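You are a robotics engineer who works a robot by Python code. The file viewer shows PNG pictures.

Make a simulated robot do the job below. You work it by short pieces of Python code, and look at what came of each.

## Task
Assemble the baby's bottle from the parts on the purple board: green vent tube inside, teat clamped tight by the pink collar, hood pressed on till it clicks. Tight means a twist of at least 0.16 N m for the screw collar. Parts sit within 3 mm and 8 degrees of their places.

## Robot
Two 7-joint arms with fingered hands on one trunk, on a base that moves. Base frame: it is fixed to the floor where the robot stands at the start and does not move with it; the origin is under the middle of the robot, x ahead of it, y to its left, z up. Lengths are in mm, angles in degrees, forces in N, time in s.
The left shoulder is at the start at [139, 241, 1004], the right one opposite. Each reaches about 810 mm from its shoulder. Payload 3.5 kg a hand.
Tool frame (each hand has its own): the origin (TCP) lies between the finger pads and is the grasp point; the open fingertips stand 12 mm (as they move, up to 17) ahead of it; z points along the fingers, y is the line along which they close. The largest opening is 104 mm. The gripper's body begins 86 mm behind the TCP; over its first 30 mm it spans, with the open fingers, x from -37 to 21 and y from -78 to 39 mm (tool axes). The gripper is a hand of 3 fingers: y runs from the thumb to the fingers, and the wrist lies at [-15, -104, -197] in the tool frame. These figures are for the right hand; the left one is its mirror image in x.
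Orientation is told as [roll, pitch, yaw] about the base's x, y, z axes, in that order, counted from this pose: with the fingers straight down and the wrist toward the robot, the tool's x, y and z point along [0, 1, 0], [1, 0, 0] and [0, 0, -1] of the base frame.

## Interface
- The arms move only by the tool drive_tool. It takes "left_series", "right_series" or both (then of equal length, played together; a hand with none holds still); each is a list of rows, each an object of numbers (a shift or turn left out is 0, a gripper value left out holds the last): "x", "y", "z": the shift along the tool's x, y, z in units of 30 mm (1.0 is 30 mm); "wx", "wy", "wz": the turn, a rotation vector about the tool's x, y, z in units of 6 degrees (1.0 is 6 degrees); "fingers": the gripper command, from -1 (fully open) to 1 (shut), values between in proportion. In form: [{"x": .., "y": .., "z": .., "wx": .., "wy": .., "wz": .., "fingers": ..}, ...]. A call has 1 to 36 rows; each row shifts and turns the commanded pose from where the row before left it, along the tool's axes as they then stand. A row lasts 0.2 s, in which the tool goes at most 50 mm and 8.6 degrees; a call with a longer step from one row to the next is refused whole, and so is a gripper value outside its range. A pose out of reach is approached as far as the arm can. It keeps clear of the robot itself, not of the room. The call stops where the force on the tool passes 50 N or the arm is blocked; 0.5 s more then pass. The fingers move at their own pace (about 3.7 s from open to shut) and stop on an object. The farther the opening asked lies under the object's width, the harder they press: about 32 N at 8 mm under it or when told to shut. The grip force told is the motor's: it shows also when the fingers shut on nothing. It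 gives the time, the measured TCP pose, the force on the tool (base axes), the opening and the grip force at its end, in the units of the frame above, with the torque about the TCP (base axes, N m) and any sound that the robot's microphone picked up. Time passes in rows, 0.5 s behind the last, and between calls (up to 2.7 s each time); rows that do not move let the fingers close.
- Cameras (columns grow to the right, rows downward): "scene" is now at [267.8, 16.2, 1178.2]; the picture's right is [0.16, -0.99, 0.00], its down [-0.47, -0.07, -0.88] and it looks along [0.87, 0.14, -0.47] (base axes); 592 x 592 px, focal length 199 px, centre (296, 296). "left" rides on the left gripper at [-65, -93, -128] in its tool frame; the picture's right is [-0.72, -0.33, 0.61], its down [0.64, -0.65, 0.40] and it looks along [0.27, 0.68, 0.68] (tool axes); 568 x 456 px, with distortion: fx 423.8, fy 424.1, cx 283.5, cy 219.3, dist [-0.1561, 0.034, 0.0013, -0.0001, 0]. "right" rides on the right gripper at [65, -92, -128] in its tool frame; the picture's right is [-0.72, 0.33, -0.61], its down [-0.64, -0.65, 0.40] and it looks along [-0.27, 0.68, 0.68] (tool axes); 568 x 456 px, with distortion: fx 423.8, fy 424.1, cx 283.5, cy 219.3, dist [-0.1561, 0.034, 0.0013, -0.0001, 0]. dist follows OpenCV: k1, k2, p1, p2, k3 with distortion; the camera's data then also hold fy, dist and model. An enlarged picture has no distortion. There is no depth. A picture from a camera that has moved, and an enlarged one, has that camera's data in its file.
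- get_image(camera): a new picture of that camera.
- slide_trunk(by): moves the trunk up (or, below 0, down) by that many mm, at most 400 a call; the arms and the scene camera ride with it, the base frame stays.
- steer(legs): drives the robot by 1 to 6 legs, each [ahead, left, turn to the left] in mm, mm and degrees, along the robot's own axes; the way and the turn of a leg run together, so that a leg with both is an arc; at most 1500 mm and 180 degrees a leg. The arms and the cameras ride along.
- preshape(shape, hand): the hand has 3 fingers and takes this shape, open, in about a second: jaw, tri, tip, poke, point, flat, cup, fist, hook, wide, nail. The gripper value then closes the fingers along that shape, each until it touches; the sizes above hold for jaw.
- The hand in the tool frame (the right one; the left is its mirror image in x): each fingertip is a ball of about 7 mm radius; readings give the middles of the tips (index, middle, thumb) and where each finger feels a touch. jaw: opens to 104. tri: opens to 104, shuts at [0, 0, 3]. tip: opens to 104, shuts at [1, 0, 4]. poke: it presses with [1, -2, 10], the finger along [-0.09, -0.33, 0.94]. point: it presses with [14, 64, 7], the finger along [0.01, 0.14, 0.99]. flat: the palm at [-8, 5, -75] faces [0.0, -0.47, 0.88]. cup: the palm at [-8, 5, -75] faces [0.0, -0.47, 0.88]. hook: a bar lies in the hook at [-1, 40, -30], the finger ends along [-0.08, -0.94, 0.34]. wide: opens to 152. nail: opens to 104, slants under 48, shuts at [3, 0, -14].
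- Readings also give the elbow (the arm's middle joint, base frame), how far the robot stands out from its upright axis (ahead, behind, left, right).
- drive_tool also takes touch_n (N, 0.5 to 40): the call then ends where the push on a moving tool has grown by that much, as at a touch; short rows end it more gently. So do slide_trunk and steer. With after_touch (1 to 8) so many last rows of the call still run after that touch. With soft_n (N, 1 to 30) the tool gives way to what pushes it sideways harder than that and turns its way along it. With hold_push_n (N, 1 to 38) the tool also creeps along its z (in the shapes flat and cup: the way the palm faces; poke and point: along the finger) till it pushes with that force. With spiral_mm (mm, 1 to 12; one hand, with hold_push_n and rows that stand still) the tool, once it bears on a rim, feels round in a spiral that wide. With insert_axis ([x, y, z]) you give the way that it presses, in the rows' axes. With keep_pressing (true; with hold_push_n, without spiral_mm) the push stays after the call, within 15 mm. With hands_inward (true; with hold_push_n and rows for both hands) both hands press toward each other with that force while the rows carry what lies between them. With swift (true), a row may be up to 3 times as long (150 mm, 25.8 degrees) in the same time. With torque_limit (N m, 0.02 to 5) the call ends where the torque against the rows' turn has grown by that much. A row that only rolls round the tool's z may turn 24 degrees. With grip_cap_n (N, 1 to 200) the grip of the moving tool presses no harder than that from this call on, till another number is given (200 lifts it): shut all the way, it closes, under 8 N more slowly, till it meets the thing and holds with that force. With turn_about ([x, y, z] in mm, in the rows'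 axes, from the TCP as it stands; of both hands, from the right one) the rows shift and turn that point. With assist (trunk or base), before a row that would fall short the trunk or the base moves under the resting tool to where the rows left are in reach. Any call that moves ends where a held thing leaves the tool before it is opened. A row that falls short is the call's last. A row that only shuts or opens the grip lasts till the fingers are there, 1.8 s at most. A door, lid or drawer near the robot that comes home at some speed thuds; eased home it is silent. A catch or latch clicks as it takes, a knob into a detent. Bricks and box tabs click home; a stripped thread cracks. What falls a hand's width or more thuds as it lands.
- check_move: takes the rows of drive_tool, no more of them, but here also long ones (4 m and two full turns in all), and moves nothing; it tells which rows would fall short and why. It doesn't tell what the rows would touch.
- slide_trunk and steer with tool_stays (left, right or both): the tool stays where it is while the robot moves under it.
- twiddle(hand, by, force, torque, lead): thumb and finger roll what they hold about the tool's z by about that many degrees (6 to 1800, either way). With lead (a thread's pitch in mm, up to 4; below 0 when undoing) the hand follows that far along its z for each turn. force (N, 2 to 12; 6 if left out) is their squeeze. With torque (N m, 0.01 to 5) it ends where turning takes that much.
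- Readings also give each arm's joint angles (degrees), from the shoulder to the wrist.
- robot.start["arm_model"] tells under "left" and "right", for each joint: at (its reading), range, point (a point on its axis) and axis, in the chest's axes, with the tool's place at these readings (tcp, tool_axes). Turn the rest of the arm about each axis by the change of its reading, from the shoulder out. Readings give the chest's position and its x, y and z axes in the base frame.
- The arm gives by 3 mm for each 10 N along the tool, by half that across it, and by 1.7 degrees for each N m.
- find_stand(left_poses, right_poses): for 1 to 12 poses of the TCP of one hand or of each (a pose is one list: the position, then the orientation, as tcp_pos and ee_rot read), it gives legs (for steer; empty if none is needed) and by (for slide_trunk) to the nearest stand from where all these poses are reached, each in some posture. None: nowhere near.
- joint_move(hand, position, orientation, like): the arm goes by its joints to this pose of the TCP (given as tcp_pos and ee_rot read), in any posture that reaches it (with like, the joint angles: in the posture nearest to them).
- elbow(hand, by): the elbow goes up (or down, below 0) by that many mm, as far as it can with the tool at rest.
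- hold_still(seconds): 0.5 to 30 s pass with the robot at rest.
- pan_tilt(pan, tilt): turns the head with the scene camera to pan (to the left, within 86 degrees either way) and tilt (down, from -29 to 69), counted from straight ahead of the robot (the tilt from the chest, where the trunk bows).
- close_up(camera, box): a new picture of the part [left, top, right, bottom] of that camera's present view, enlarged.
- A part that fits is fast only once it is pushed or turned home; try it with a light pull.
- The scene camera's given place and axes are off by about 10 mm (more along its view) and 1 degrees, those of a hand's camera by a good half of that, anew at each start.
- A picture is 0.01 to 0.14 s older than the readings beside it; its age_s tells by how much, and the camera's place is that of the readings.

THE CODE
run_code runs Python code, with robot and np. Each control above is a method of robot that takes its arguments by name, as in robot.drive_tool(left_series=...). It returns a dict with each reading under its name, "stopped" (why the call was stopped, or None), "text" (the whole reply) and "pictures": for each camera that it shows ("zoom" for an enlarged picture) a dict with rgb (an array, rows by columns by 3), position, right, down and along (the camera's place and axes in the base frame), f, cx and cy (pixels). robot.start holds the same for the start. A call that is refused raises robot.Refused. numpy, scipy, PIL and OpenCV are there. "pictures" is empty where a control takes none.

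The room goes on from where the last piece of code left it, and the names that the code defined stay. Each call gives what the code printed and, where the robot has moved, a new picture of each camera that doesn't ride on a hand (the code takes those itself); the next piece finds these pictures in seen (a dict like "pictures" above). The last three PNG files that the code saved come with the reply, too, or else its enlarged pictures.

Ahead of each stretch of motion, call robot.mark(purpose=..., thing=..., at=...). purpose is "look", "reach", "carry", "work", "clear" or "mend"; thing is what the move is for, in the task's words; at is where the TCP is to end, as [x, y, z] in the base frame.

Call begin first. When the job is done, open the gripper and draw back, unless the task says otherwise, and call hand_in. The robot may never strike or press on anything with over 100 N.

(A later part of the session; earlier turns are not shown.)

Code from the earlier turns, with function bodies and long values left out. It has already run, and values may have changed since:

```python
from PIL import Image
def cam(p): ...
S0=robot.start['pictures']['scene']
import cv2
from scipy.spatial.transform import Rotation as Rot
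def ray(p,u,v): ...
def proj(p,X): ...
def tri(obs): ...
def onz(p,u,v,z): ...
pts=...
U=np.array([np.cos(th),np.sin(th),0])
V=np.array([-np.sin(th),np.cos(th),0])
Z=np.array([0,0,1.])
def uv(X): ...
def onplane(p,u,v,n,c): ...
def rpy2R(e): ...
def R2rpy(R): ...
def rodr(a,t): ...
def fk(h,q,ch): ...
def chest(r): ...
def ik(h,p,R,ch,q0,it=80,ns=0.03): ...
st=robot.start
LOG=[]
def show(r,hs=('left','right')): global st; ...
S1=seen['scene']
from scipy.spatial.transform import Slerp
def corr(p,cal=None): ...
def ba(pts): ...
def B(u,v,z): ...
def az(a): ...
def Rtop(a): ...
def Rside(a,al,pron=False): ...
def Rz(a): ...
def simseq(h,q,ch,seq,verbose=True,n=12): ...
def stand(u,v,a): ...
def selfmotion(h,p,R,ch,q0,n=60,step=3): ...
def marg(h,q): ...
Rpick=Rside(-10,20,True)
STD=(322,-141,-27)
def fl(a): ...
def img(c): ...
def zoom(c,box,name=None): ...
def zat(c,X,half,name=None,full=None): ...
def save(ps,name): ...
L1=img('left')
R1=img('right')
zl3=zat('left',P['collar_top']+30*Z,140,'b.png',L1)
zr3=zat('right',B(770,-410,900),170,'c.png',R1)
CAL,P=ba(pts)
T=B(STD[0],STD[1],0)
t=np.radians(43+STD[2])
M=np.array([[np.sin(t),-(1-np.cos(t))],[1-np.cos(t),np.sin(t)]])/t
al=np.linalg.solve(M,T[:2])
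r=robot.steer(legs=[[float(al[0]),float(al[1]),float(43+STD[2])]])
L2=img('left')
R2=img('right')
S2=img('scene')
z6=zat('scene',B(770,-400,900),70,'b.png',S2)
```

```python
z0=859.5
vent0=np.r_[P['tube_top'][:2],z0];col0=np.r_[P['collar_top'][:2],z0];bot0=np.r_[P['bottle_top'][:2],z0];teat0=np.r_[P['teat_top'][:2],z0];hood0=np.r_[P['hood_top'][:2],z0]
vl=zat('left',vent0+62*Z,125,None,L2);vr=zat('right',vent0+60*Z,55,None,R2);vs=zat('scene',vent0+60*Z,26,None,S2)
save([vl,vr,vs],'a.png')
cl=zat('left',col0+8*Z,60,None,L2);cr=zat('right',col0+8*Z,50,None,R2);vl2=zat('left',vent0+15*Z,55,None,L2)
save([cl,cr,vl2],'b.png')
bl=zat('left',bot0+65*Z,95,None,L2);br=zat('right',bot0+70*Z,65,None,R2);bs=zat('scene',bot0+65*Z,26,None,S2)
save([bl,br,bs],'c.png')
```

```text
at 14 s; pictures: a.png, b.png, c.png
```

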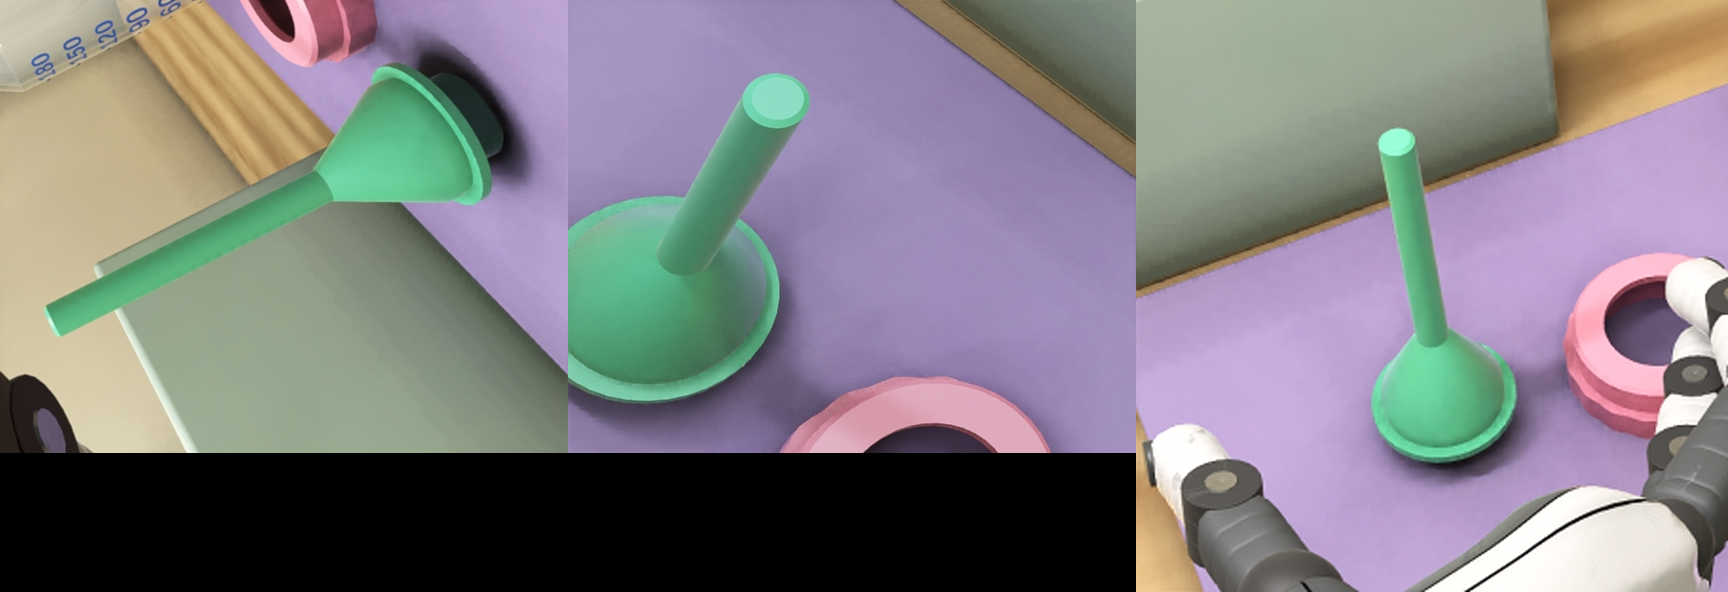

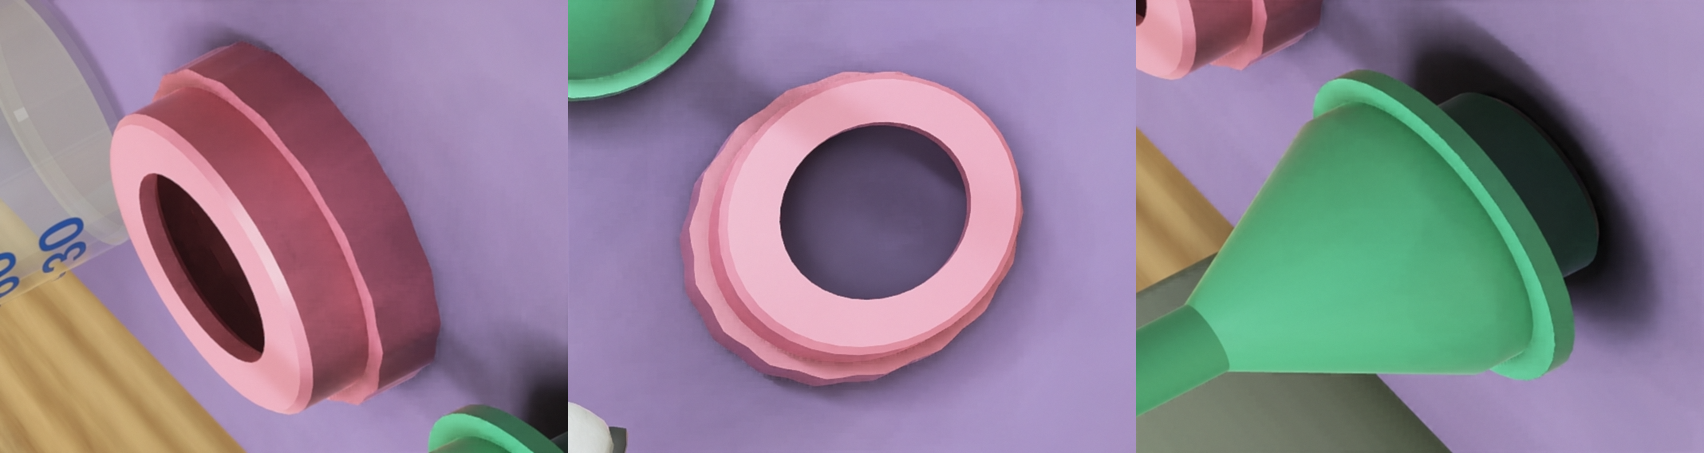

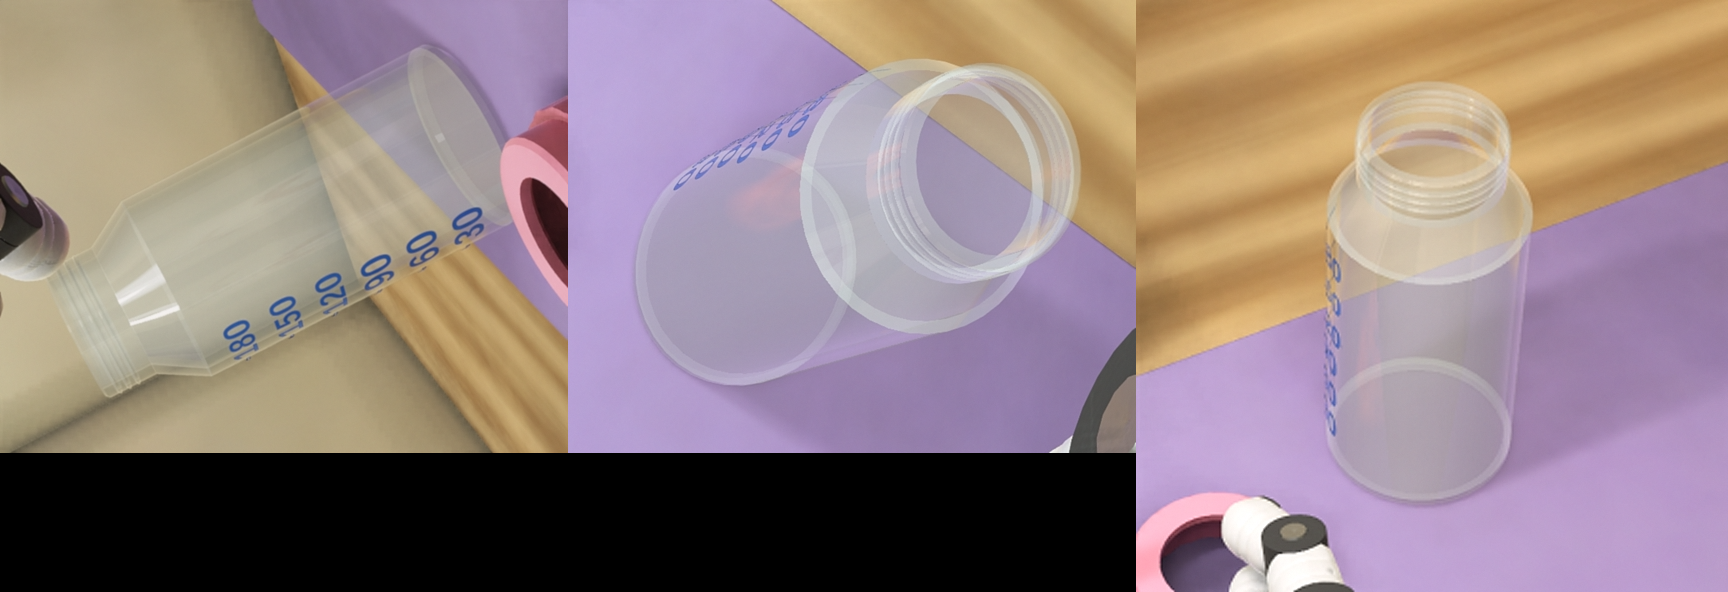

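```python
for k,o in {'teat_top':[(z6,333,468)],'collar_top':[(cr,875-568,210.5),(cl,201,265)],'bottle_top':[(br,985-568,167),(bs,1433-1136,134)],'bottle_bot':[(br,745-568,264),(bs,1419-1136,428)],'tube_top':[(vl,52.5,321),(vr,778-568,98),(vs,1396.5-1136,140.5)],
 'hood_top':[(z6,506.5,244)],'board_far_l':[(z6,4,304)],'board_far_r':[(z6,452,143)],'label_l':[(z6,346,578)],'label_r':[(z6,545,477)],'box_corner':[(z6,163,140),(R2,738-568,235),(vl,96,268)],'box_back':[(z6,81,11),(R2,817-568,129)],'bench_far_r':[(z6,368,31)]}.items(): pts[k]+=o
CAL,P=ba(pts)
for k in P: print(k,P[k],uv(P[k]),np.round([np.linalg.norm(proj(corr(p),P[k])[0]-[u,v]) for p,u,v in pts[k]],1))
def basis(a):
    a=np.array(a,float);a/=np.linalg.norm(a);e=np.cross(a,[1,0,0] if abs(a[0])<.9 else [0,1,0]);e/=np.linalg.norm(e);return e,np.cross(a,e),a
def circ(c,a,r,n=72):
    e,f,a=basis(a);t=np.linspace(0,2*np.pi,n,endpoint=False);return c+r*(np.outer(np.cos(t),e)+np.outer(np.sin(t),f))
def over(p,models,sc=1):
    im=np.ascontiguousarray(p['rgb']).copy();q=corr(p)
    if sc!=1: im=cv2.resize(im,None,fx=sc,fy=sc,interpolation=cv2.INTER_CUBIC)
    for c,a,prof in models:
        a=np.array(a,float)/np.linalg.norm(a)
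        for h,r in prof:
            for u,v in (proj(q,circ(c+h*a,a,r,60))+.5)*sc-.5:
                if abs(u)<5000 and abs(v)<5000: cv2.circle(im,(int(u*16),int(v*16)),12,(255,0,0),-1,cv2.LINE_AA,4)
    return im
def hr(p,u,v,c,a=Z):
    o,d=ray(corr(p),u,v);n=np.cross(a,d);n/=np.linalg.norm(n)
    s=np.linalg.lstsq(np.array([a,-d]).T,o-c,rcond=None)[0];return np.array([s[0],(o-c)@n])
z0=860.
vent0=np.r_[P['tube_top'][:2],z0];col0=np.r_[P['collar_top'][:2],z0];bot0=np.r_[P['bottle_top'][:2],z0];teat0=np.r_[P['teat_top'][:2],z0];hood0=np.r_[P['hood_top'][:2],z0]
for px in [(46,307),(60,337),(315,170),(333,200),(376,70),(388,64),(470,205),(482,199),(447,73),(497,153)]: print('vent',px,hr(vl,*px,vent0))
for px in [(122,116),(292,413),(165,75),(360,404),(238,43),(430,366)]: print('col',px,hr(cl,*px,col0))
for px in [(107,397),(155,374),(212,376),(126,204),(100,249),(425,44)]: print('bot',px,hr(bl,*px,bot0))
```

```text
rms 0.8463978795274111 {'scene': array([-1.48,  8.56,  8.57, -0.25, -0.33, -0.18]), 'left': array([-1.08, -6.57, -2.89, -0.29, -0.54, -0.19]), 'right': array([-2.55, -1.3 , -6.45, -0.36,  0.64,  0.05])}
teat_top [705.57 174.03 902.45] [ 634.71 -353.92  902.45] [0.7 0.7 0.5 0.3 0.8 1.3 0.5]
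collar_top [818.77 295.14 879.95] [ 800.1  -342.54  879.95] [0.7 1.  1.2 0.7 0.7 1.5 0.5]
bottle_top [893.83 253.95 991.66] [ 826.9  -423.87  991.66] [0.7 1.5 0.5 0.5 1.1 1.  0.3]
bottle_bot [894.35 253.9  866.18] [ 827.24 -424.26  866.18] [1.7 0.2 1.1 1.7 1.  0.2 0.1]
hood_top [920.97  85.47 914.32] [ 731.84 -565.59  914.32] [0.2 0.5 0.3 0.2 0.9]
tube_top [779.99 347.17 986.7 ] [ 807.21 -278.05  986.7 ] [0.4 0.6 0.8 0.3 1.6 0.9 1.9]
board_far_r [1087.11  139.61  859.55] [ 890.28 -639.3   859.55] [2.9 0.3 0.9 1.5 1.1 0.2]
board_near_r [860.79 -69.38 857.96] [ 582.23 -637.8   857.96] [2.5 0.3 1.  0.5 0.3]
board_near_l [561.18 253.31 859.11] [ 583.18 -197.47  859.11] [0.7 1.5 0.3 0.3]
board_far_l [787.54 462.8  860.75] [ 891.6  -198.63  860.75] [0.2 2.  1.1 0.7 1.9]
label_r [763.34  32.64 858.59] [ 580.53 -496.72  858.59] [1.3 1.6 1.1 1.1 0.8 1.8 1.4]
label_l [655.78 150.67 857.73] [ 582.36 -337.05  857.73] [1.3 1.2 1.3 2.1 0.5 0.8 0.6]
box_corner [901.48 359.19 968.06] [ 904.27 -352.11  968.06] [1.4 0.6 0.3 1.7 1.  0.4 3.1]
box_back [1040.5   489.71  971.18] [1094.96 -351.47  971.18] [0.4 3.2 1.8 1.3 1. ]
bench_far_r [1264.32  253.44  846.79] [1097.51 -676.91  846.79] [0.7 0.1 1.5 0.7 1.5 2.1]
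bench_near_r [882.37 -93.46 846.82] [ 581.58 -670.13  846.82] [0.9 0.4 1.9]
vent (46, 307) [126.96  -4.17]
vent (60, 337) [127.17   4.26]
vent (315, 170) [44.7  -4.18]
vent (333, 200) [45.06  4.62]
vent (376, 70) [ 15.98 -20.16]
vent (388, 64) [ 12.31 -20.13]
vent (470, 205) [16.55 20.62]
vent (482, 199) [13.12 20.63]
vent (447, 73) [  0.23 -11.  ]
vent (497, 153) [ 2.4  12.51]
col (122, 116) [ 19.49 -25.54]
col (292, 413) [20.17 25.54]
col (165, 75) [ 10.87 -28.07]
col (360, 404) [11.12 28.84]
col (238, 43) [ -1.16 -27.27]
col (430, 366) [-0.56 28.57]
bot (107, 397) [131.5   20.64]
bot (155, 374) [115.98  21.12]
bot (212, 376) [101.57  29.19]
bot (126, 204) [100.54 -26.89]
bot (100, 249) [113.36 -18.73]
bot (425, 44) [  2.26 -27.88]
at 14 s; pictures: none, as the robot has not moved
```

```python
from scipy.interpolate import PchipInterpolator
def pose(h,r=None):
    r=r or st;return np.array(r[h+'_tcp_pos'],float),rpy2R(r[h+'_ee_rot'])
def g2f(g): return float(np.clip(1-g/52.,-1,1))
def plan(h,wps,n=None,vmax=36,wmax=7.5,start=None):
    p,R=start or pose(h);ps=[p]+[np.array(w[0],float) for w in wps];Rs=[R]+[w[1] for w in wps]
    L=[max(np.linalg.norm(ps[i+1]-ps[i])/vmax,np.degrees(Rot.from_matrix(Rs[i].T@Rs[i+1]).magnitude())/wmax,1e-3) for i in range(len(wps))]
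    s=np.r_[0,np.cumsum(L)];tot=s[-1];s/=tot
    f=PchipInterpolator(s,np.array(ps)) if len(ps)>2 else (lambda t:ps[0]+np.outer(t,ps[1]-ps[0]))
    sl=Slerp(s,Rot.from_matrix(Rs));m=n or int(np.ceil(tot))+2
    while True:
        w=np.minimum(1,np.minimum(np.arange(1,m+1),np.arange(m,0,-1))/2.6);t=np.clip(np.r_[0,np.cumsum(w)]/w.sum(),0,1)
        PP=f(t);RR_=sl(t).as_matrix()
        if n or (np.linalg.norm(np.diff(PP,axis=0),axis=1).max()<min(49,vmax*1.3)): break
        m+=1
    return list(zip(PP,RR_))
def torows(tr,gap=None,gap_from=0):
    rows=[]
    for i in range(1,len(tr)):
        (p,R),(p1,R1)=tr[i-1],tr[i];d=R.T@(p1-p)/30;w=np.degrees(Rot.from_matrix(R.T@R1).as_rotvec())/6
        row=dict(zip(('x','y','z','wx','wy','wz'),fl(np.r_[d,w])))
        if gap is not None and i-1>=gap_from: row['fingers']=g2f(gap)
        rows.append(row)
    return rows
def simtr(h,tr,q=None,every=0):
    q=np.array(st[h+'_joint angles'] if q is None else q,float);ch=chest(st);me=0;mv=1e9;mm=1e9;mz=1e9
    for i,(p,R) in enumerate(tr):
        q,e,a,ps=ik(h,p,R,ch,q,it=6,ns=0);me=max(me,e,5*a);mv=min(mv,ps[3]@V,ps[5]@V);mm=min(mm,marg(h,q));mz=min(mz,ps[3][2],ps[5][2])
        if every and i%every==0: print(i,np.round(q),'tcp',np.round(uv(p)),'elb',np.round(uv(ps[3])),'wr',np.round(uv(ps[5])))
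    print(f'sim {h}: rows {len(tr)-1} err {me:.1f} minv {mv:.0f} minz {mz:.0f} marg {mm:.0f} q',np.round(q),'elb',np.round(uv(ps[3])));return q
def err(h,p,R):
    a,b=pose(h);print(h,'pose error',a-p,np.degrees(Rot.from_matrix(b@R.T).as_rotvec()))
def mark(pu,thing,at): robot.mark(purpose=pu,thing=thing,at=fl(np.round(at,1)))
VENT=[(0,12),(13,20.3),(16.2,20.3),(45,4.3),(126.7,4.3)]
ppick=vent0+75*Z+1.0*Rpick[:,2]
tr=plan('left',[(ppick,Rpick)],vmax=25);simtr('left',tr)
mark('reach','green vent tube',ppick)
r=robot.drive_tool(left_series=torows(tr,gap=36));show(r,('left',));err('left',ppick,Rpick);print(r['pictures'].keys())
a=zat('left',ppick,130);b=zat('right',ppick,90);c=zat('scene',ppick,30)
save([over(a,[(vent0,Z,VENT)]),b,c],'a.png')
```

```text
sim left: rows 7 err 0.0 minv -144 minz 1016 marg 13 q [ 24.  32. -60. 111. -31. -43.  -9.] elb [ 624.  134. 1031.]
t 15.5 stopped: None
left tcp_pos=[781.1, 346.7, 933.8] ee_rot=[69.9, 0.0, -57.1] wrist_force=[0.8, -0.3, 0.3] ft_torque=[0.0, 0.0, 0.01] finger_gap=34.6 gripper_force=0.2 fingertips=[[-5.7, 23.9, 4.5], [11.0, 24.9, 4.8], [-0.7, -24.7, 2.7]] joint angles=[23.5, 31.9, -59.6, 110.7, -30.8, -42.3, -9.5] elbow=[367.1, 523.1, 1030.7] shape=jaw elbow_uv [ 625.23  132.21 1030.7 ]
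  left joints allow a turn about the tool's z of [200.0, -100.0]
  trunk travel left (down, up) [-375.0, 379.0]
  robot x, y, heading [329.4, 117.2, 16.3]
  stands out [596.0, 240.0, 450.0, 340.0]
  chest position [353.4, 123.3, 1281.1]
  chest axes [[0.9576, 0.2781, -0.0752], [-0.2789, 0.9603, 0.0], [0.0722, 0.0209, 0.9972]]
  head pan, tilt [0.0, 48.0]
left pose error [ 0.32 -0.98 -0.86] [-0.05  0.08 -0.1 ]
dict_keys([])
at 16 s; pictures: scene, a.png
```

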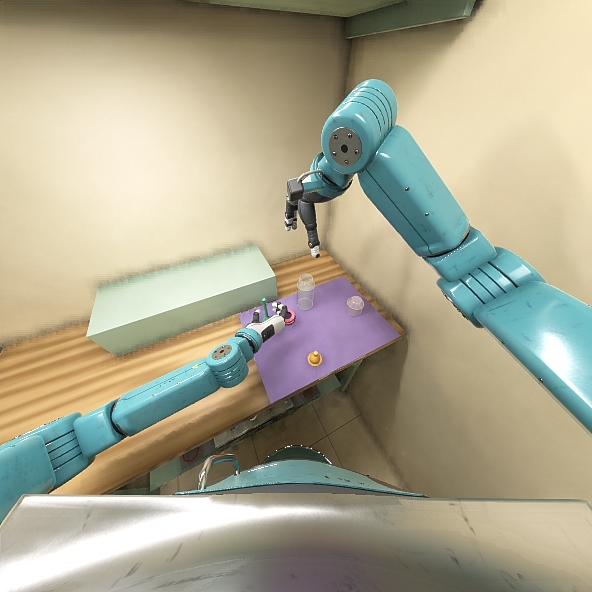

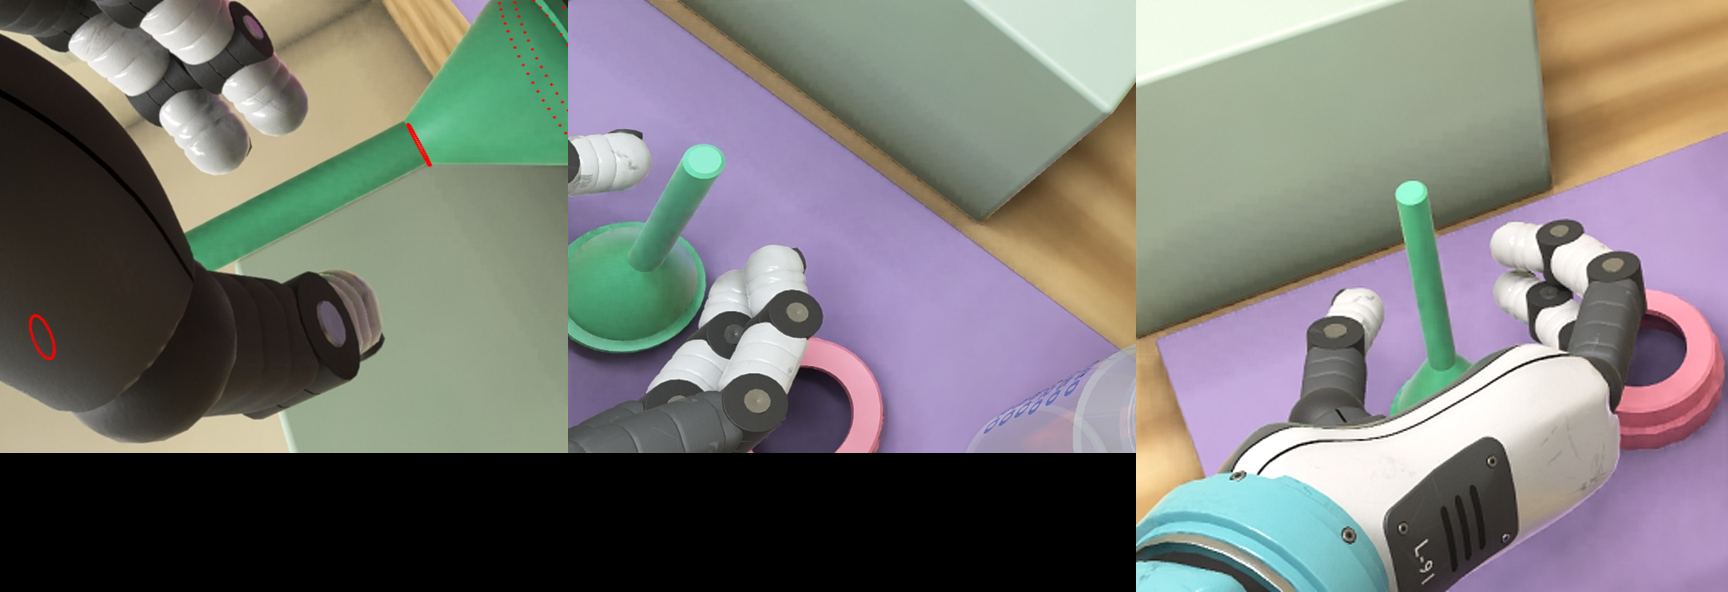

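```python
Rpick=Rside(-10,8,True)
ppick=vent0+88*Z-2.7*Rpick[:,2]
tr=plan('left',[(ppick,Rpick)],n=3);simtr('left',tr)
mark('reach','green vent tube',ppick)
rows=torows(tr,gap=16)+[{'fingers':1.0},{}]
r=robot.drive_tool(left_series=rows,grip_cap_n=12);show(r,('left',));err('left',ppick,Rpick)
a=zat('left',ppick-20*Z,150);b=zat('right',ppick,90);c=zat('scene',ppick,30)
save([over(x,[(vent0,Z,VENT)]) for x in (a,b,c)],'a.png')
```

```text
sim left: rows 3 err 0.0 minv -145 minz 991 marg 33 q [ 17.  30. -57. 109. -53. -38.  -4.] elb [ 594.  135. 1016.]
t 17.9 stopped: None
left tcp_pos=[779.5, 346.4, 949.1] ee_rot=[82.1, 0.0, -57.1] wrist_force=[-0.5, -0.7, 0.4] ft_torque=[-0.03, -0.04, -0.01] finger_gap=4.2 gripper_force=11.4 fingertips=[[-5.7, 7.6, 4.6], [11.4, 8.8, 4.1], [-0.4, -10.1, 3.8]] joint angles=[17.9, 29.9, -57.7, 108.3, -52.9, -38.3, -2.8] elbow=[346.5, 508.0, 1016.2] shape=jaw elbow_uv [ 599.87  135.22 1016.2 ]
  left_mean force [-0.23, -0.16, 0.27]
  left_touch [[-6.4, 4.0, 2.8], [10.4, 4.2, 2.5], [-0.2, -5.0, 0.9]]
  right_mean force [0.08, 0.13, 0.02]
  left joints allow a turn about the tool's z of [180.0, -110.0]
  trunk travel left (down, up) [-375.0, 379.0]
  robot x, y, heading [329.4, 117.2, 16.3]
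  stands out [596.0, 240.0, 441.0, 340.0]
  chest position [353.5, 123.3, 1281.1]
  chest axes [[0.9576, 0.2781, -0.0752], [-0.2789, 0.9603, 0.0], [0.0722, 0.021, 0.9972]]
  head pan, tilt [0.0, 48.0]
left pose error [1.75 0.69 0.72] [ 0.05 -0.08 -0.1 ]
at 18 s; pictures: scene, a.png
```

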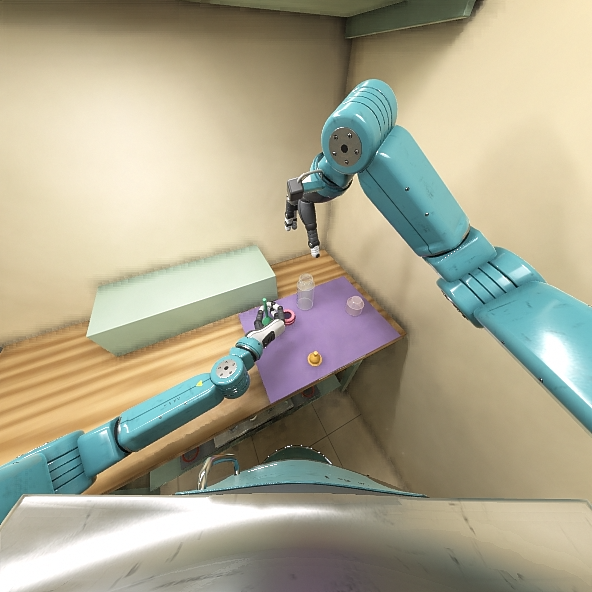

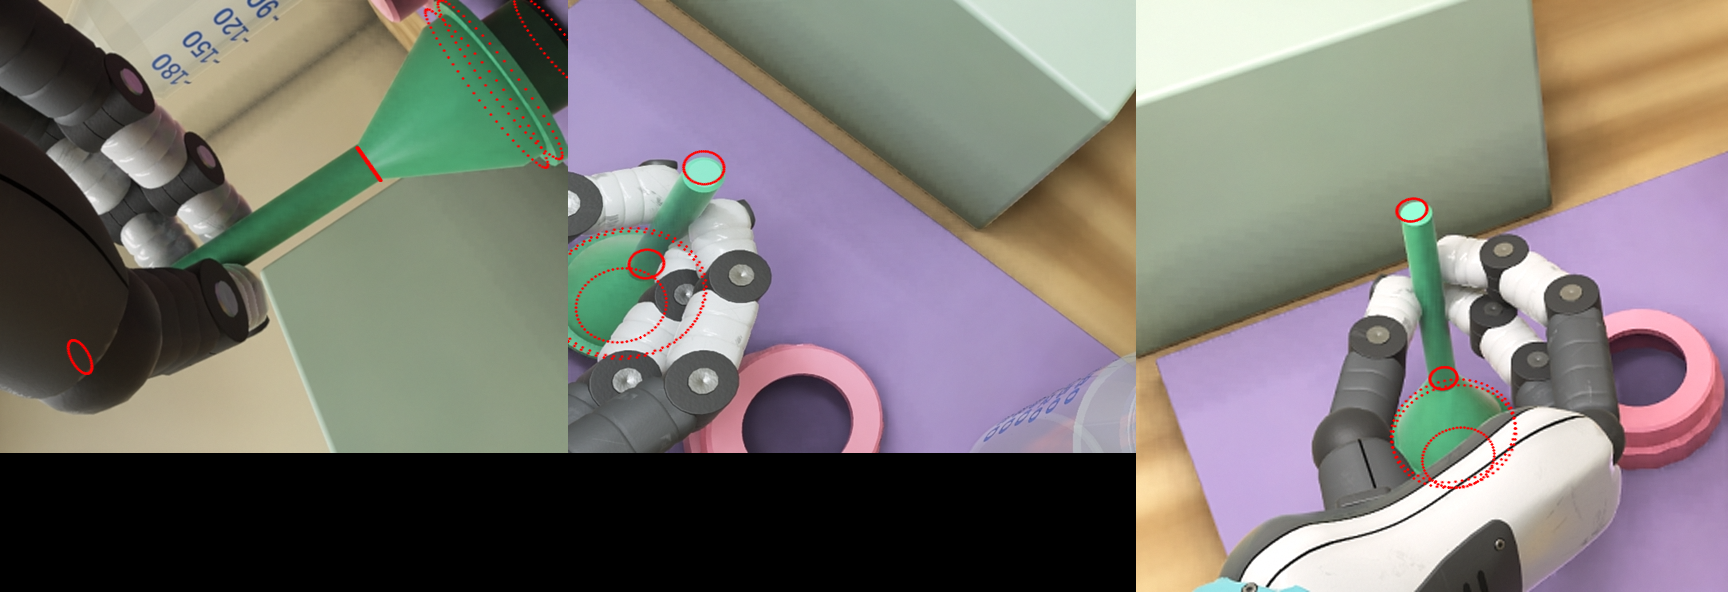

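```python
pl,Rl=pose('left');vin=(Rl.T@(vent0-pl),Rl.T@Z);print(vin)
ch=chest(st)
plift=pl+70*Z-15*U
tr=plan('left',[(pl+25*Z,Rl),(plift,Rl)],vmax=25);qa=simtr('left',tr)
for azm,ph in((-65,B(768,-345,1030)),(-75,B(768,-345,1030))):
    Rh=Rside(azm,-8)
    sm=selfmotion('left',ph,Rh,ch,[20,8,-55,88,85,45,25],step=6)
    for q,ps in sm[::3]: print(np.round(q),np.round(uv(ps[3])))
    qb=min(sm,key=lambda s:np.linalg.norm(s[0]-[20,8,-55,88,85,45,25]))[0]
    for s in np.linspace(0,1,9):
        q=qa+s*(qb-qa);x,R,ps,_=fk('left',q,ch)
        print(np.round(q),'tcp',np.round(uv(x)),'knob',np.round(uv(x+R@vin[0])),'cam',np.round(uv(x+R@[-65,-93,-128])),'wr',np.round(uv(ps[5])))
```

```text
(array([-88.14,  -0.38,  13.06]), array([ 0.99,  0.  , -0.14]))
sim left: rows 5 err 0.0 minv -142 minz 991 marg 22 q [ 23.  33. -60. 122. -38. -49. -16.] elb [ 621.  137. 1031.]
[  81.    4. -139.  101.  163.  112.   50.] [ 727.  -76. 1190.]
[  75.    9. -131.  101.  153.  108.   41.] [ 730.  -46. 1164.]
[  68.   14. -122.  101.  144.  104.   33.] [ 725.  -18. 1136.]
[  61.   18. -112.  101.  136.   98.   26.] [ 713.    8. 1107.]
[  52.   21. -101.  100.  128.   91.   20.] [ 694.   30. 1079.]
[ 43.  21. -91. 100. 122.  84.  14.] [ 669.   47. 1052.]
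[ 34.  21. -80. 100. 116.  76.  10.] [ 638.   59. 1029.]
[ 25.  18. -69. 100. 110.  67.   6.] [ 603.   65. 1008.]
[ 17.  14. -58. 100. 104.  58.   3.] [563.  64. 992.]
[  9.   9. -48. 100.  98.  48.   1.] [521.  57. 981.]
[  3.   2. -39. 100.  91.  38.  -0.] [479.  42. 977.]
[ -2.  -5. -31. 100.  82.  28.   1.] [440.  21. 980.]
[ -6. -12. -24. 100.  71.  20.   6.] [410.  -1. 988.]
[ -8. -18. -20. 100.  58.  15.  14.] [391. -19. 996.]
[-10. -21. -17. 100.  45.  12.  25.] [ 381.  -31. 1003.]
[ 23.  33. -60. 122. -38. -49. -16.] tcp [ 791. -278. 1019.] knob [ 792. -278.  930.] cam [ 674. -163.  972.] wr [ 619. -142. 1061.]
[ 22.  30. -59. 120. -21. -37. -14.] tcp [ 736. -326.  979.] knob [ 707. -333.  895.] cam [ 635. -191.  954.] wr [ 618. -151. 1052.]
[ 20.  27. -58. 117.  -4. -24. -12.] tcp [ 676. -364.  971.] knob [ 619. -376.  903.] cam [ 592. -216.  955.] wr [ 616. -161. 1043.]
[ 19.  24. -57. 114.  13. -11.  -9.] tcp [ 630. -389.  992.] knob [ 552. -405.  952.] cam [ 556. -236.  973.] wr [ 614. -170. 1033.]
[ 17.  22. -56. 111.  31.   1.  -7.] tcp [ 611. -403. 1032.] knob [ 524. -420. 1026.] cam [ 535. -252. 1004.] wr [ 611. -179. 1024.]
[ 16.  19. -55. 109.  48.  14.  -5.] tcp [ 625. -404. 1071.] knob [ 543. -421. 1101.] cam [ 535. -262. 1040.] wr [ 607. -188. 1015.]
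[ 15.  16. -54. 106.  65.  26.  -3.] tcp [ 667. -393. 1091.] knob [ 603. -407. 1152.] cam [ 554. -267. 1070.] wr [ 603. -197. 1006.]
[ 13.  14. -53. 103.  82.  39.  -1.] tcp [ 721. -373. 1078.] knob [ 687. -381. 1160.] cam [ 588. -266. 1084.] wr [ 598. -206.  997.]
[ 12.  11. -52. 100. 100.  52.   2.] tcp [ 768. -345. 1030.] knob [ 768. -346. 1119.] cam [ 626. -261. 1077.] wr [ 592. -214.  988.]
[  86.    5. -146.  103.  158.  105.   56.] [ 737.  -70. 1213.]
[  81.   12. -138.  103.  149.  101.   47.] [ 743.  -36. 1188.]
[  74.   18. -128.  103.  141.   96.   39.] [ 741.   -3. 1160.]
[  66.   23. -118.  103.  134.   90.   32.] [ 732.   25. 1132.]
[  58.   26. -107.  103.  128.   83.   27.] [ 715.   50. 1103.]
[ 49.  27. -96. 103. 122.  75.  21.] [ 693.   69. 1076.]
[ 39.  27. -84. 103. 117.  68.  17.] [ 666.   83. 1051.]
[ 30.  26. -73. 103. 113.  59.  12.] [ 634.   91. 1028.]
[ 21.  22. -62. 103. 108.  51.   9.] [ 597.   93. 1008.]
[ 13.  17. -51. 103. 104.  41.   5.] [557.  88. 992.]
[  6.  11. -41. 103.  99.  31.   1.] [515.  75. 981.]
[  0.   3. -32. 103.  94.  21.  -1.] [473.  54. 977.]
[ -4.  -5. -24. 103.  87.  11.  -1.] [435.  27. 980.]
[ -6. -11. -19. 103.  75.   5.   6.] [415.   8. 985.]
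[ -7. -13. -17. 103.  62.   3.  18.] [409.   2. 987.]
[ -7. -13. -17. 103.  49.   2.  30.] [407.  -1. 988.]
[ -7. -14. -16. 103.  36.   2.  43.] [405.  -3. 989.]
[ -7. -14. -16. 103.  23.   1.  55.] [404.  -4. 990.]
[ -7. -15. -16. 103.  10.   1.  68.] [403.  -5. 990.]
[ -7. -15. -16. 103.  -3.   1.  80.] [402.  -6. 990.]
[ -8. -15. -15. 103. -16.   1.  93.] [402.  -7. 991.]
[ -8. -15. -15. 103. -29.   2. 106.] [401.  -8. 991.]
[ -8. -16. -15. 103. -41.   2. 118.] [399. -10. 992.]
[ -8. -16. -14. 103. -54.   2. 131.] [398. -12. 993.]
[ -8. -17. -13. 103. -68.   3. 143.] [394. -16. 995.]
[ -9. -21. -11. 103. -81.   7. 154.] [ 386.  -28. 1000.]
[ 23.  33. -60. 122. -38. -49. -16.] tcp [ 791. -278. 1019.] knob [ 792. -278.  930.] cam [ 674. -163.  972.] wr [ 619. -142. 1061.]
[ 22.  31. -59. 120. -20. -37. -13.] tcp [ 740. -321.  975.] knob [ 710. -326.  892.] cam [ 637. -186.  954.] wr [ 621. -148. 1052.]
[ 21.  29. -58. 118.  -3. -26. -10.] tcp [ 682. -353.  962.] knob [ 624. -363.  895.] cam [ 596. -205.  953.] wr [ 621. -154. 1043.]
[ 20.  28. -58. 115.  15. -14.  -8.] tcp [ 635. -375.  978.] knob [ 556. -388.  938.] cam [ 562. -221.  971.] wr [ 622. -159. 1034.]
[ 19.  26. -57. 113.  33.  -2.  -5.] tcp [ 614. -388. 1012.] knob [ 526. -402. 1008.] cam [ 543. -233. 1001.] wr [ 622. -165. 1025.]
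[ 18.  24. -56. 110.  51.   9.  -2.] tcp [ 624. -391. 1050.] knob [ 541. -405. 1081.] cam [ 544. -241. 1036.] wr [ 621. -170. 1016.]
[ 18.  23. -56. 108.  69.  21.   1.] tcp [ 662. -385. 1073.] knob [ 598. -396. 1134.] cam [ 565. -244. 1066.] wr [ 620. -176. 1006.]
[ 17.  21. -55. 106.  87.  33.   3.] tcp [ 716. -369. 1068.] knob [ 682. -377. 1150.] cam [ 601. -243. 1081.] wr [ 619. -181.  997.]
[ 16.  19. -55. 103. 105.  45.   6.] tcp [ 768. -345. 1030.] knob [ 768. -346. 1119.] cam [ 643. -238. 1077.] wr [ 617. -185.  988.]
at 18 s; pictures: none, as the robot has not moved
```

```python
def rollz(R,a): return R@rodr(Z,np.radians(a))
azm=-62;ph=B(778,-335,1035)
Rh=rollz(Rside(azm,-3),22)
Rm=rollz(Rside(-35,4),100)
print('knob dir',uv(-Rh@vin[1]),uv(-Rm@vin[1]))
tr=plan('left',[(pl+35*Z,Rl),(B(790,-297,1022),Rm),(ph,Rh)],vmax=25,wmax=8);qb=simtr('left',tr,every=3)
print(np.round([uv(p+R@vin[0]) for p,R in tr[::2]]))
print(robot.check_move(left_series=torows(tr))['text'])
for a_,al_ in((-52,18),(-65,18),(-75,18),(-55,28),(-65,28),(-75,28)):
    print(a_,al_)
    simseq('left',qb,ch,[('back',B(760,-290,1000),rollz(Rside(a_,al_/2),15)),('bottle',bot0+55*Z,Rside(a_,al_))])
```

```text
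knob dir [-0.29 -0.25  0.92] [-0.46 -0.87 -0.18]
0 [ 18.  30. -58. 108. -53. -38.  -3.] tcp [ 806. -278.  949.] elb [ 598.  135. 1018.] wr [ 634. -142.  991.]
3 [ 19.  32. -56. 115. -48. -39.  -3.] tcp [ 806. -278.  989.] elb [ 607.  142. 1024.] wr [ 638. -136. 1024.]
6 [  7.  26. -41. 112. -74. -21.  32.] tcp [ 803. -282. 1006.] elb [ 552.  141. 1001.] wr [ 647. -122. 1006.]
9 [  10.   27.  -46.  105. -110.  -31.   88.] tcp [ 797. -288. 1015.] elb [ 562.  138. 1004.] wr [ 648. -126.  975.]
12 [  14.   25.  -53.   96. -118.  -50.  116.] tcp [ 791. -296. 1021.] elb [ 576.  117. 1003.] wr [ 644. -147.  942.]
15 [  15.   21.  -54.   95. -114.  -55.  133.] tcp [ 786. -303. 1026.] elb [570. 102. 998.] wr [ 632. -165.  942.]
18 [  14.   18.  -54.   96. -106.  -56.  148.] tcp [ 783. -313. 1031.] elb [562.  89. 993.] wr [ 621. -181.  952.]
21 [ 14.  15. -53.  97. -98. -55. 162.] tcp [ 780. -325. 1034.] elb [553.  76. 989.] wr [ 611. -197.  963.]
24 [ 13.  13. -52.  97. -92. -54. 172.] tcp [ 778. -335. 1035.] elb [548.  67. 987.] wr [ 606. -206.  972.]
sim left: rows 24 err 2.1 minv -206 minz 937 marg 0 q [ 13.  13. -52.  97. -92. -54. 172.] elb [548.  67. 987.]
[[ 807. -278.  860.]
 [ 807. -278.  891.]
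 [ 799. -298.  909.]
 [ 788. -321.  927.]
 [ 775. -343.  948.]
 [ 763. -360.  971.]
 [ 753. -372.  997.]
 [ 743. -377. 1023.]
 [ 736. -378. 1049.]
 [ 735. -375. 1074.]
 [ 739. -370. 1095.]
 [ 747. -363. 1111.]
 [ 753. -358. 1117.]]
every row is in reach
left fingertips at the last pose, as now bent (base frame): [[801.0, 290.0, 1044.0], [804.0, 297.0, 1028.0], [796.0, 276.0, 1031.0]]
-52 18
back         err   0.0 minv  -205 marg    2 q [  3.  10. -49. 107. -82. -60. 154.] elb [493.  80. 979.] wr [ 560. -191.  990.]
bottle       err   0.0 minv  -337 marg    6 q [ 24. -14. -43.  61. -72. -57. 166.] elb [ 534.  -78. 1015.] wr [ 626. -337.  962.]
-65 18
back         err   0.0 minv  -201 marg    1 q [  5.  21. -49. 112. -73. -50. 157.] elb [527. 125. 991.] wr [ 587. -148.  990.]
bottle       err   0.0 minv  -294 marg   13 q [ 24.  -3. -47.  71. -61. -46. 159.] elb [ 558.  -33. 1004.] wr [ 651. -294.  962.]
-75 18
back         err   0.0 minv  -199 marg    1 q [  8.  29. -50. 113. -69. -41. 161.] elb [ 557.  153. 1007.] wr [ 614. -121.  990.]
bottle       err   0.0 minv  -265 marg   12 q [ 27.   5. -51.  75. -51. -38. 157.] elb [ 588.   -3. 1007.] wr [ 676. -265.  962.]
-55 28
back         err   0.0 minv  -204 marg    2 q [  2.  12. -48. 112. -73. -58. 145.] elb [497.  89. 980.] wr [ 565. -181. 1007.]
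bottle       err   0.0 minv  -335 marg   10 q [ 24. -13. -41.  69. -59. -58. 145.] elb [ 537.  -75. 1014.] wr [ 638. -335.  994.]
-65 28
back         err   0.0 minv  -201 marg    2 q [  5.  21. -48. 115. -65. -51. 146.] elb [527. 124. 991.] wr [ 587. -148. 1007.]
bottle       err   0.0 minv  -304 marg   19 q [ 25.  -4. -46.  75. -47. -53. 140.] elb [ 563.  -40. 1008.] wr [ 656. -304.  994.]
-75 28
back         err   0.0 minv  -198 marg    2 q [  8.  30. -49. 116. -59. -43. 149.] elb [ 561.  154. 1009.] wr [ 614. -120. 1007.]
bottle       err   0.0 minv  -276 marg   25 q [ 30.   5. -52.  79. -35. -47. 138.] elb [ 601.   -8. 1014.] wr [ 679. -276.  994.]
at 18 s; pictures: scene
```

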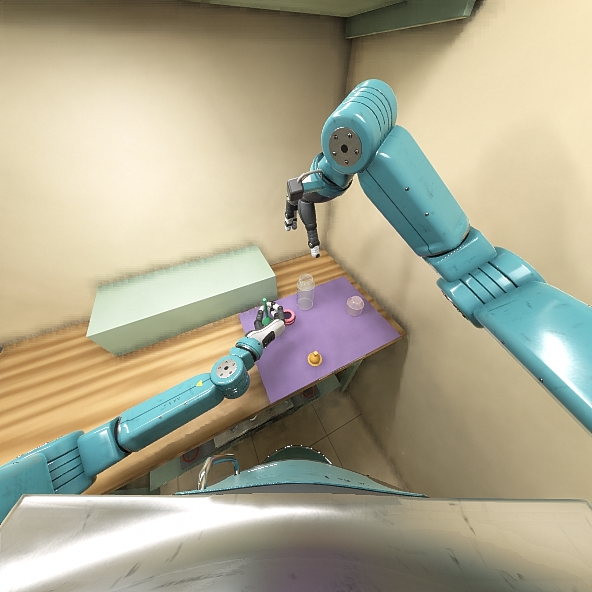

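```python
def Rax(zdir,a):
    z=np.array(zdir,float)/np.linalg.norm(zdir);y=az(a);y=y-z*(y@z);y/=np.linalg.norm(y);return np.array([np.cross(y,z),y,z]).T
ph=B(778,-325,1025)
for azm,al_,df in((-62,6,25),(-70,6,22),(-70,10,15),(-62,10,22),(-55,8,28)):
    Rh=rollz(Rside(azm,al_),df);Rm=rollz(Rside(-38,16),100);d=-Rh@vin[1];kn=ph+Rh@vin[0]
    print(azm,al_,df,'dir',uv(d),np.degrees(np.arccos(d[2])),'knob',uv(kn))
    tr=plan('left',[(pl+45*Z,Rl),(B(790,-290,1022),Rm),(ph,Rh)],vmax=25,wmax=8);qb=simtr('left',tr)
    for ya in(0,):
        trr=plan('right',[(kn+25*d,Rax(-d,ya)),(kn-2*d,Rax(-d,ya))]);simtr('right',trr)
```

```text
-62 6 25 dir [-0.26 -0.4   0.88] 28.547426676708557 knob [ 754.82 -361.48 1102.92]
sim left: rows 23 err 14.5 minv -177 minz 979 marg 0 q [-12. -23.  -8. 104. -29.  10.  68.] elb [ 371.  -32. 1006.]
sim right: rows 7 err 0.0 minv -560 minz 1082 marg 15 q [ 47.  21. -39. 115.  40. -74.  43.] elb [ 401. -550. 1082.]
-70 6 22 dir [-0.27 -0.35  0.9 ] 25.974833472642413 knob [ 754.   -356.64 1104.77]
sim left: rows 24 err 0.0 minv -167 minz 979 marg 7 q [ -9. -14. -13. 106. -34.   2.  86.] elb [399.   1. 990.]
sim right: rows 7 err 0.0 minv -559 minz 1088 marg 15 q [ 49.  20. -41. 117.  37. -76.  44.] elb [ 407. -550. 1088.]
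-70 10 15 dir [-0.14 -0.37  0.92] 23.313035983797675 knob [ 765.67 -358.89 1106.48]
sim left: rows 24 err 0.0 minv -169 minz 980 marg 7 q [ -9. -13. -16. 111. -30. -11.  86.] elb [401.   6. 988.]
sim right: rows 6 err 0.0 minv -552 minz 1106 marg 15 q [ 54.  17. -40. 108.  45. -81.  40.] elb [ 432. -545. 1106.]
-62 10 22 dir [-0.19 -0.43  0.88] 28.28939785831375 knob [ 761.23 -364.53 1103.07]
sim left: rows 24 err 16.5 minv -177 minz 981 marg 0 q [-13. -23. -10. 108. -38.   1.  76.] elb [ 366.  -31. 1008.]
sim right: rows 7 err 0.0 minv -557 minz 1090 marg 15 q [ 49.  19. -37. 110.  45. -76.  40.] elb [ 412. -548. 1090.]
-55 8 28 dir [-0.23 -0.48  0.85] 32.120888931814385 knob [ 757.45 -368.38 1100.07]
sim left: rows 23 err 37.7 minv -177 minz 970 marg 0 q [-13. -23.  -9. 103.  -7.  13.  38.] elb [ 365.  -29. 1008.]
sim right: rows 8 err 0.0 minv -562 minz 1078 marg 15 q [ 45.  20. -35. 112.  45. -72.  40.] elb [ 396. -548. 1078.]
at 18 s; pictures: none, as the robot has not moved
```

```python
ph=B(778,-325,1025)
q0=np.array(st['left_joint angles'])
for azm,al_,df in((-66,8,18),):
    Rh=rollz(Rside(azm,al_),df);d=-Rh@vin[1];kn=ph+Rh@vin[0]
    qb,e,a,ps=ik('left',ph,Rh,ch,[16,22,-55,105,-72,-48,155],ns=0);print(qb,e,uv(ps[3]),uv(d),np.degrees(np.arccos(d[2])))
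    wps=[(pl+45*Z,Rl)]
    p1=pl+45*Z
    for s in (.2,.4,.6,.8):
        R=fk('left',q0+s*(qb-q0),ch)[1];p=p1+s*(ph-p1);p[2]=p1[2]+(ph[2]-p1[2])*min(1,s*2.2);wps.append((p,R))
    wps.append((ph,Rh))
    tr=plan('left',wps,vmax=25,wmax=8);qb=simtr('left',tr,every=3)
    print(np.round([np.r_[uv(p+R@vin[0]),uv(p+R@[-80,-93,-135])] for p,R in tr[::2]]))
    print(robot.check_move(left_series=torows(tr))['text'])
```

```text
[ 14.24  19.95 -53.28 108.44 -69.21 -51.77 154.2 ] 2.7847474288855413e-13 [565.48  97.01 995.58] [-0.17 -0.37  0.91] 23.973409848706194
0 [ 18.  30. -58. 108. -53. -38.  -3.] tcp [ 806. -278.  949.] elb [ 598.  135. 1018.] wr [ 634. -142.  991.]
3 [ 22.  32. -58. 117. -42. -44. -10.] tcp [ 806. -278.  996.] elb [ 616.  137. 1028.] wr [ 634. -142. 1038.]
6 [ 17.  27. -51. 119. -40. -43.   4.] tcp [ 802. -286. 1005.] elb [ 592.  126. 1012.] wr [ 632. -148. 1053.]
9 [ 12.  22. -43. 120. -39. -41.  19.] tcp [ 798. -293. 1016.] elb [564. 112. 998.] wr [ 631. -152. 1064.]
12 [  6.  15. -36. 120. -39. -37.  33.] tcp [ 793. -300. 1023.] elb [527.  94. 985.] wr [ 630. -153. 1066.]
15 [  0.   6. -29. 119. -39. -29.  47.] tcp [ 789. -306. 1025.] elb [481.  69. 977.] wr [ 628. -155. 1057.]
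18 [ -5.  -4. -22. 116. -38. -19.  60.] tcp [ 785. -313. 1025.] elb [433.  36. 979.] wr [ 623. -160. 1040.]
21 [ -9. -14. -16. 112. -34.  -9.  70.] tcp [ 781. -320. 1025.] elb [395.  -0. 991.] wr [ 616. -169. 1020.]
24 [-11. -21. -12. 108. -29.  -2.  77.] tcp [ 778. -325. 1025.] elb [ 376.  -25. 1002.] wr [ 610. -179. 1006.]
sim left: rows 24 err 0.0 minv -179 minz 977 marg 2 q [-11. -21. -12. 108. -29.  -2.  77.] elb [ 376.  -25. 1002.]
[[ 807. -278.  860.  680. -161.  888.]
 [ 807. -278.  894.  680. -161.  922.]
 [ 796. -291.  912.  669. -175.  941.]
 [ 779. -314.  924.  651. -199.  952.]
 [ 765. -336.  944.  636. -220.  970.]
 [ 754. -354.  968.  625. -239.  992.]
 [ 747. -369.  992.  617. -254. 1013.]
 [ 743. -379. 1017.  613. -264. 1033.]
 [ 743. -384. 1041.  612. -269. 1051.]
 [ 746. -383. 1064.  613. -270. 1067.]
 [ 751. -377. 1084.  616. -267. 1080.]
 [ 758. -366. 1099.  620. -260. 1088.]
 [ 763. -359. 1106.  623. -255. 1091.]]
every row is in reach
left fingertips at the last pose, as now bent (base frame): [[796.0, 297.0, 1032.0], [797.0, 303.0, 1017.0], [788.0, 284.0, 1021.0]]
at 18 s; pictures: scene
```

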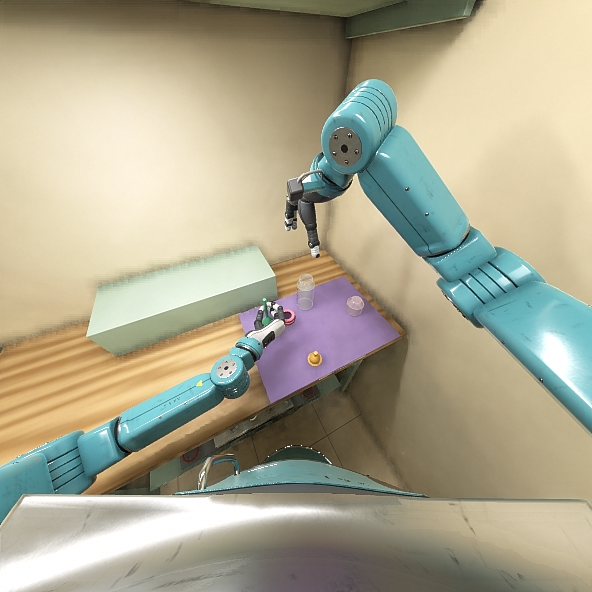

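```python
qb=np.array([14.24,19.95,-53.28,108.44,-69.21,-51.77,154.2])
plift=pl+62*Z-8*U
tr=plan('left',[(pl+20*Z,Rl),(plift,Rl)],vmax=22);qa=simtr('left',tr)
ok=True
for s in np.linspace(0,1,9):
    q=qa+s*(qb-qa);x,R,ps,_=fk('left',q,ch);k=x+R@vin[0]
    print(np.round(q),'tcp',np.round(uv(x)),'knob',np.round(uv(k)),'wr',np.round(uv(ps[5])))
    ok&=k[2]>905 and np.linalg.norm((k-bot0)[:2])>60
print(ok)
if ok:
    mark('carry','green vent tube',ph)
    r=robot.drive_tool(left_series=torows(tr));show(r,('left',))
    a=zat('left',plift-55*Z,150)
    if r['stopped'] is None and r['left_finger_gap']>2:
        r=robot.joint_move(hand='left',position=fl(ph),orientation=fl(R2rpy(Rh)),like=fl(qb));show(r,('left',))
    pl2,Rl2=pose('left');vc=pl2+Rl2@vin[0];va=Rl2@vin[1]
    hl=zat('left',vc+40*va,150);hr_=zat('right',vc+40*va,110);hs=zat('scene',vc+55*va,36)
    save([over(x,[(vc,va,VENT)]) for x in (hl,hr_,hs)],'a.png');save([a],'b.png')
```

```text
sim left: rows 5 err 0.0 minv -142 minz 991 marg 24 q [ 23.  33. -59. 120. -39. -47. -14.] elb [ 621.  137. 1031.]
[ 23.  33. -59. 120. -39. -47. -14.] tcp [ 798. -278. 1011.] knob [ 799. -278.  922.] wr [ 626. -142. 1053.]
[ 22.  31. -58. 119. -43. -48.   7.] tcp [ 796. -282. 1000.] knob [ 778. -305.  916.] wr [ 625. -147. 1047.]
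[ 21.  30. -58. 117. -47. -48.  28.] tcp [ 793. -289.  993.] knob [ 760. -333.  923.] wr [ 623. -152. 1042.]
[ 20.  28. -57. 116. -51. -49.  49.] tcp [ 789. -298.  989.] knob [ 746. -360.  942.] wr [ 622. -156. 1036.]
[ 19.  26. -56. 114. -54. -50.  70.] tcp [ 784. -307.  989.] knob [ 738. -381.  970.] wr [ 620. -161. 1030.]
[ 17.  25. -55. 113. -58. -50.  91.] tcp [ 781. -316.  994.] knob [ 736. -392. 1005.] wr [ 618. -166. 1024.]
[ 16.  23. -55. 111. -62. -51. 112.] tcp [ 779. -322. 1003.] knob [ 741. -392. 1042.] wr [ 615. -170. 1018.]
[ 15.  22. -54. 110. -65. -51. 133.] tcp [ 778. -326. 1013.] knob [ 750. -381. 1077.] wr [ 612. -175. 1012.]
[ 14.  20. -53. 108. -69. -52. 154.] tcp [ 778. -325. 1025.] knob [ 763. -359. 1106.] wr [ 610. -179. 1006.]
True
t 19.3 stopped: None
left tcp_pos=[771.7, 341.6, 1011.3] ee_rot=[82.1, 0.1, -57.1] wrist_force=[-0.1, 0.8, 0.1] ft_torque=[-0.01, 0.02, 0.0] finger_gap=3.4 gripper_force=11.8 fingertips=[[-5.8, 8.7, 4.1], [10.8, 7.9, 3.8], [-0.4, -10.1, 3.8]] joint angles=[22.3, 32.6, -58.7, 120.7, -39.2, -47.2, -15.0] elbow=[358.0, 523.7, 1027.6] shape=jaw elbow_uv [ 618.99  138.85 1027.6 ]
  left_touch [[-5.3, 3.1, 3.3], [10.7, 3.1, 1.5], [0.0, -4.8, 2.0]]
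  left joints allow a turn about the tool's z of [180.0, -120.0]
  trunk travel left (down, up) [-375.0, 379.0]
  robot x, y, heading [329.4, 117.2, 16.3]
  stands out [596.0, 240.0, 454.0, 340.0]
  chest position [353.4, 123.4, 1281.1]
  chest axes [[0.9576, 0.2781, -0.0752], [-0.2789, 0.9603, 0.0], [0.0722, 0.021, 0.9972]]
  head pan, tilt [0.0, 48.0]
Traceback (most recent call last):
  File "code24", line 16, in <module>
    r=robot.joint_move(hand='left',position=fl(ph),orientation=fl(R2rpy(Rh)),like=fl(qb));show(r,('left',))
Refused: it found no way there; nothing moved
at 19 s; pictures: scene, 065_zoom.png
```

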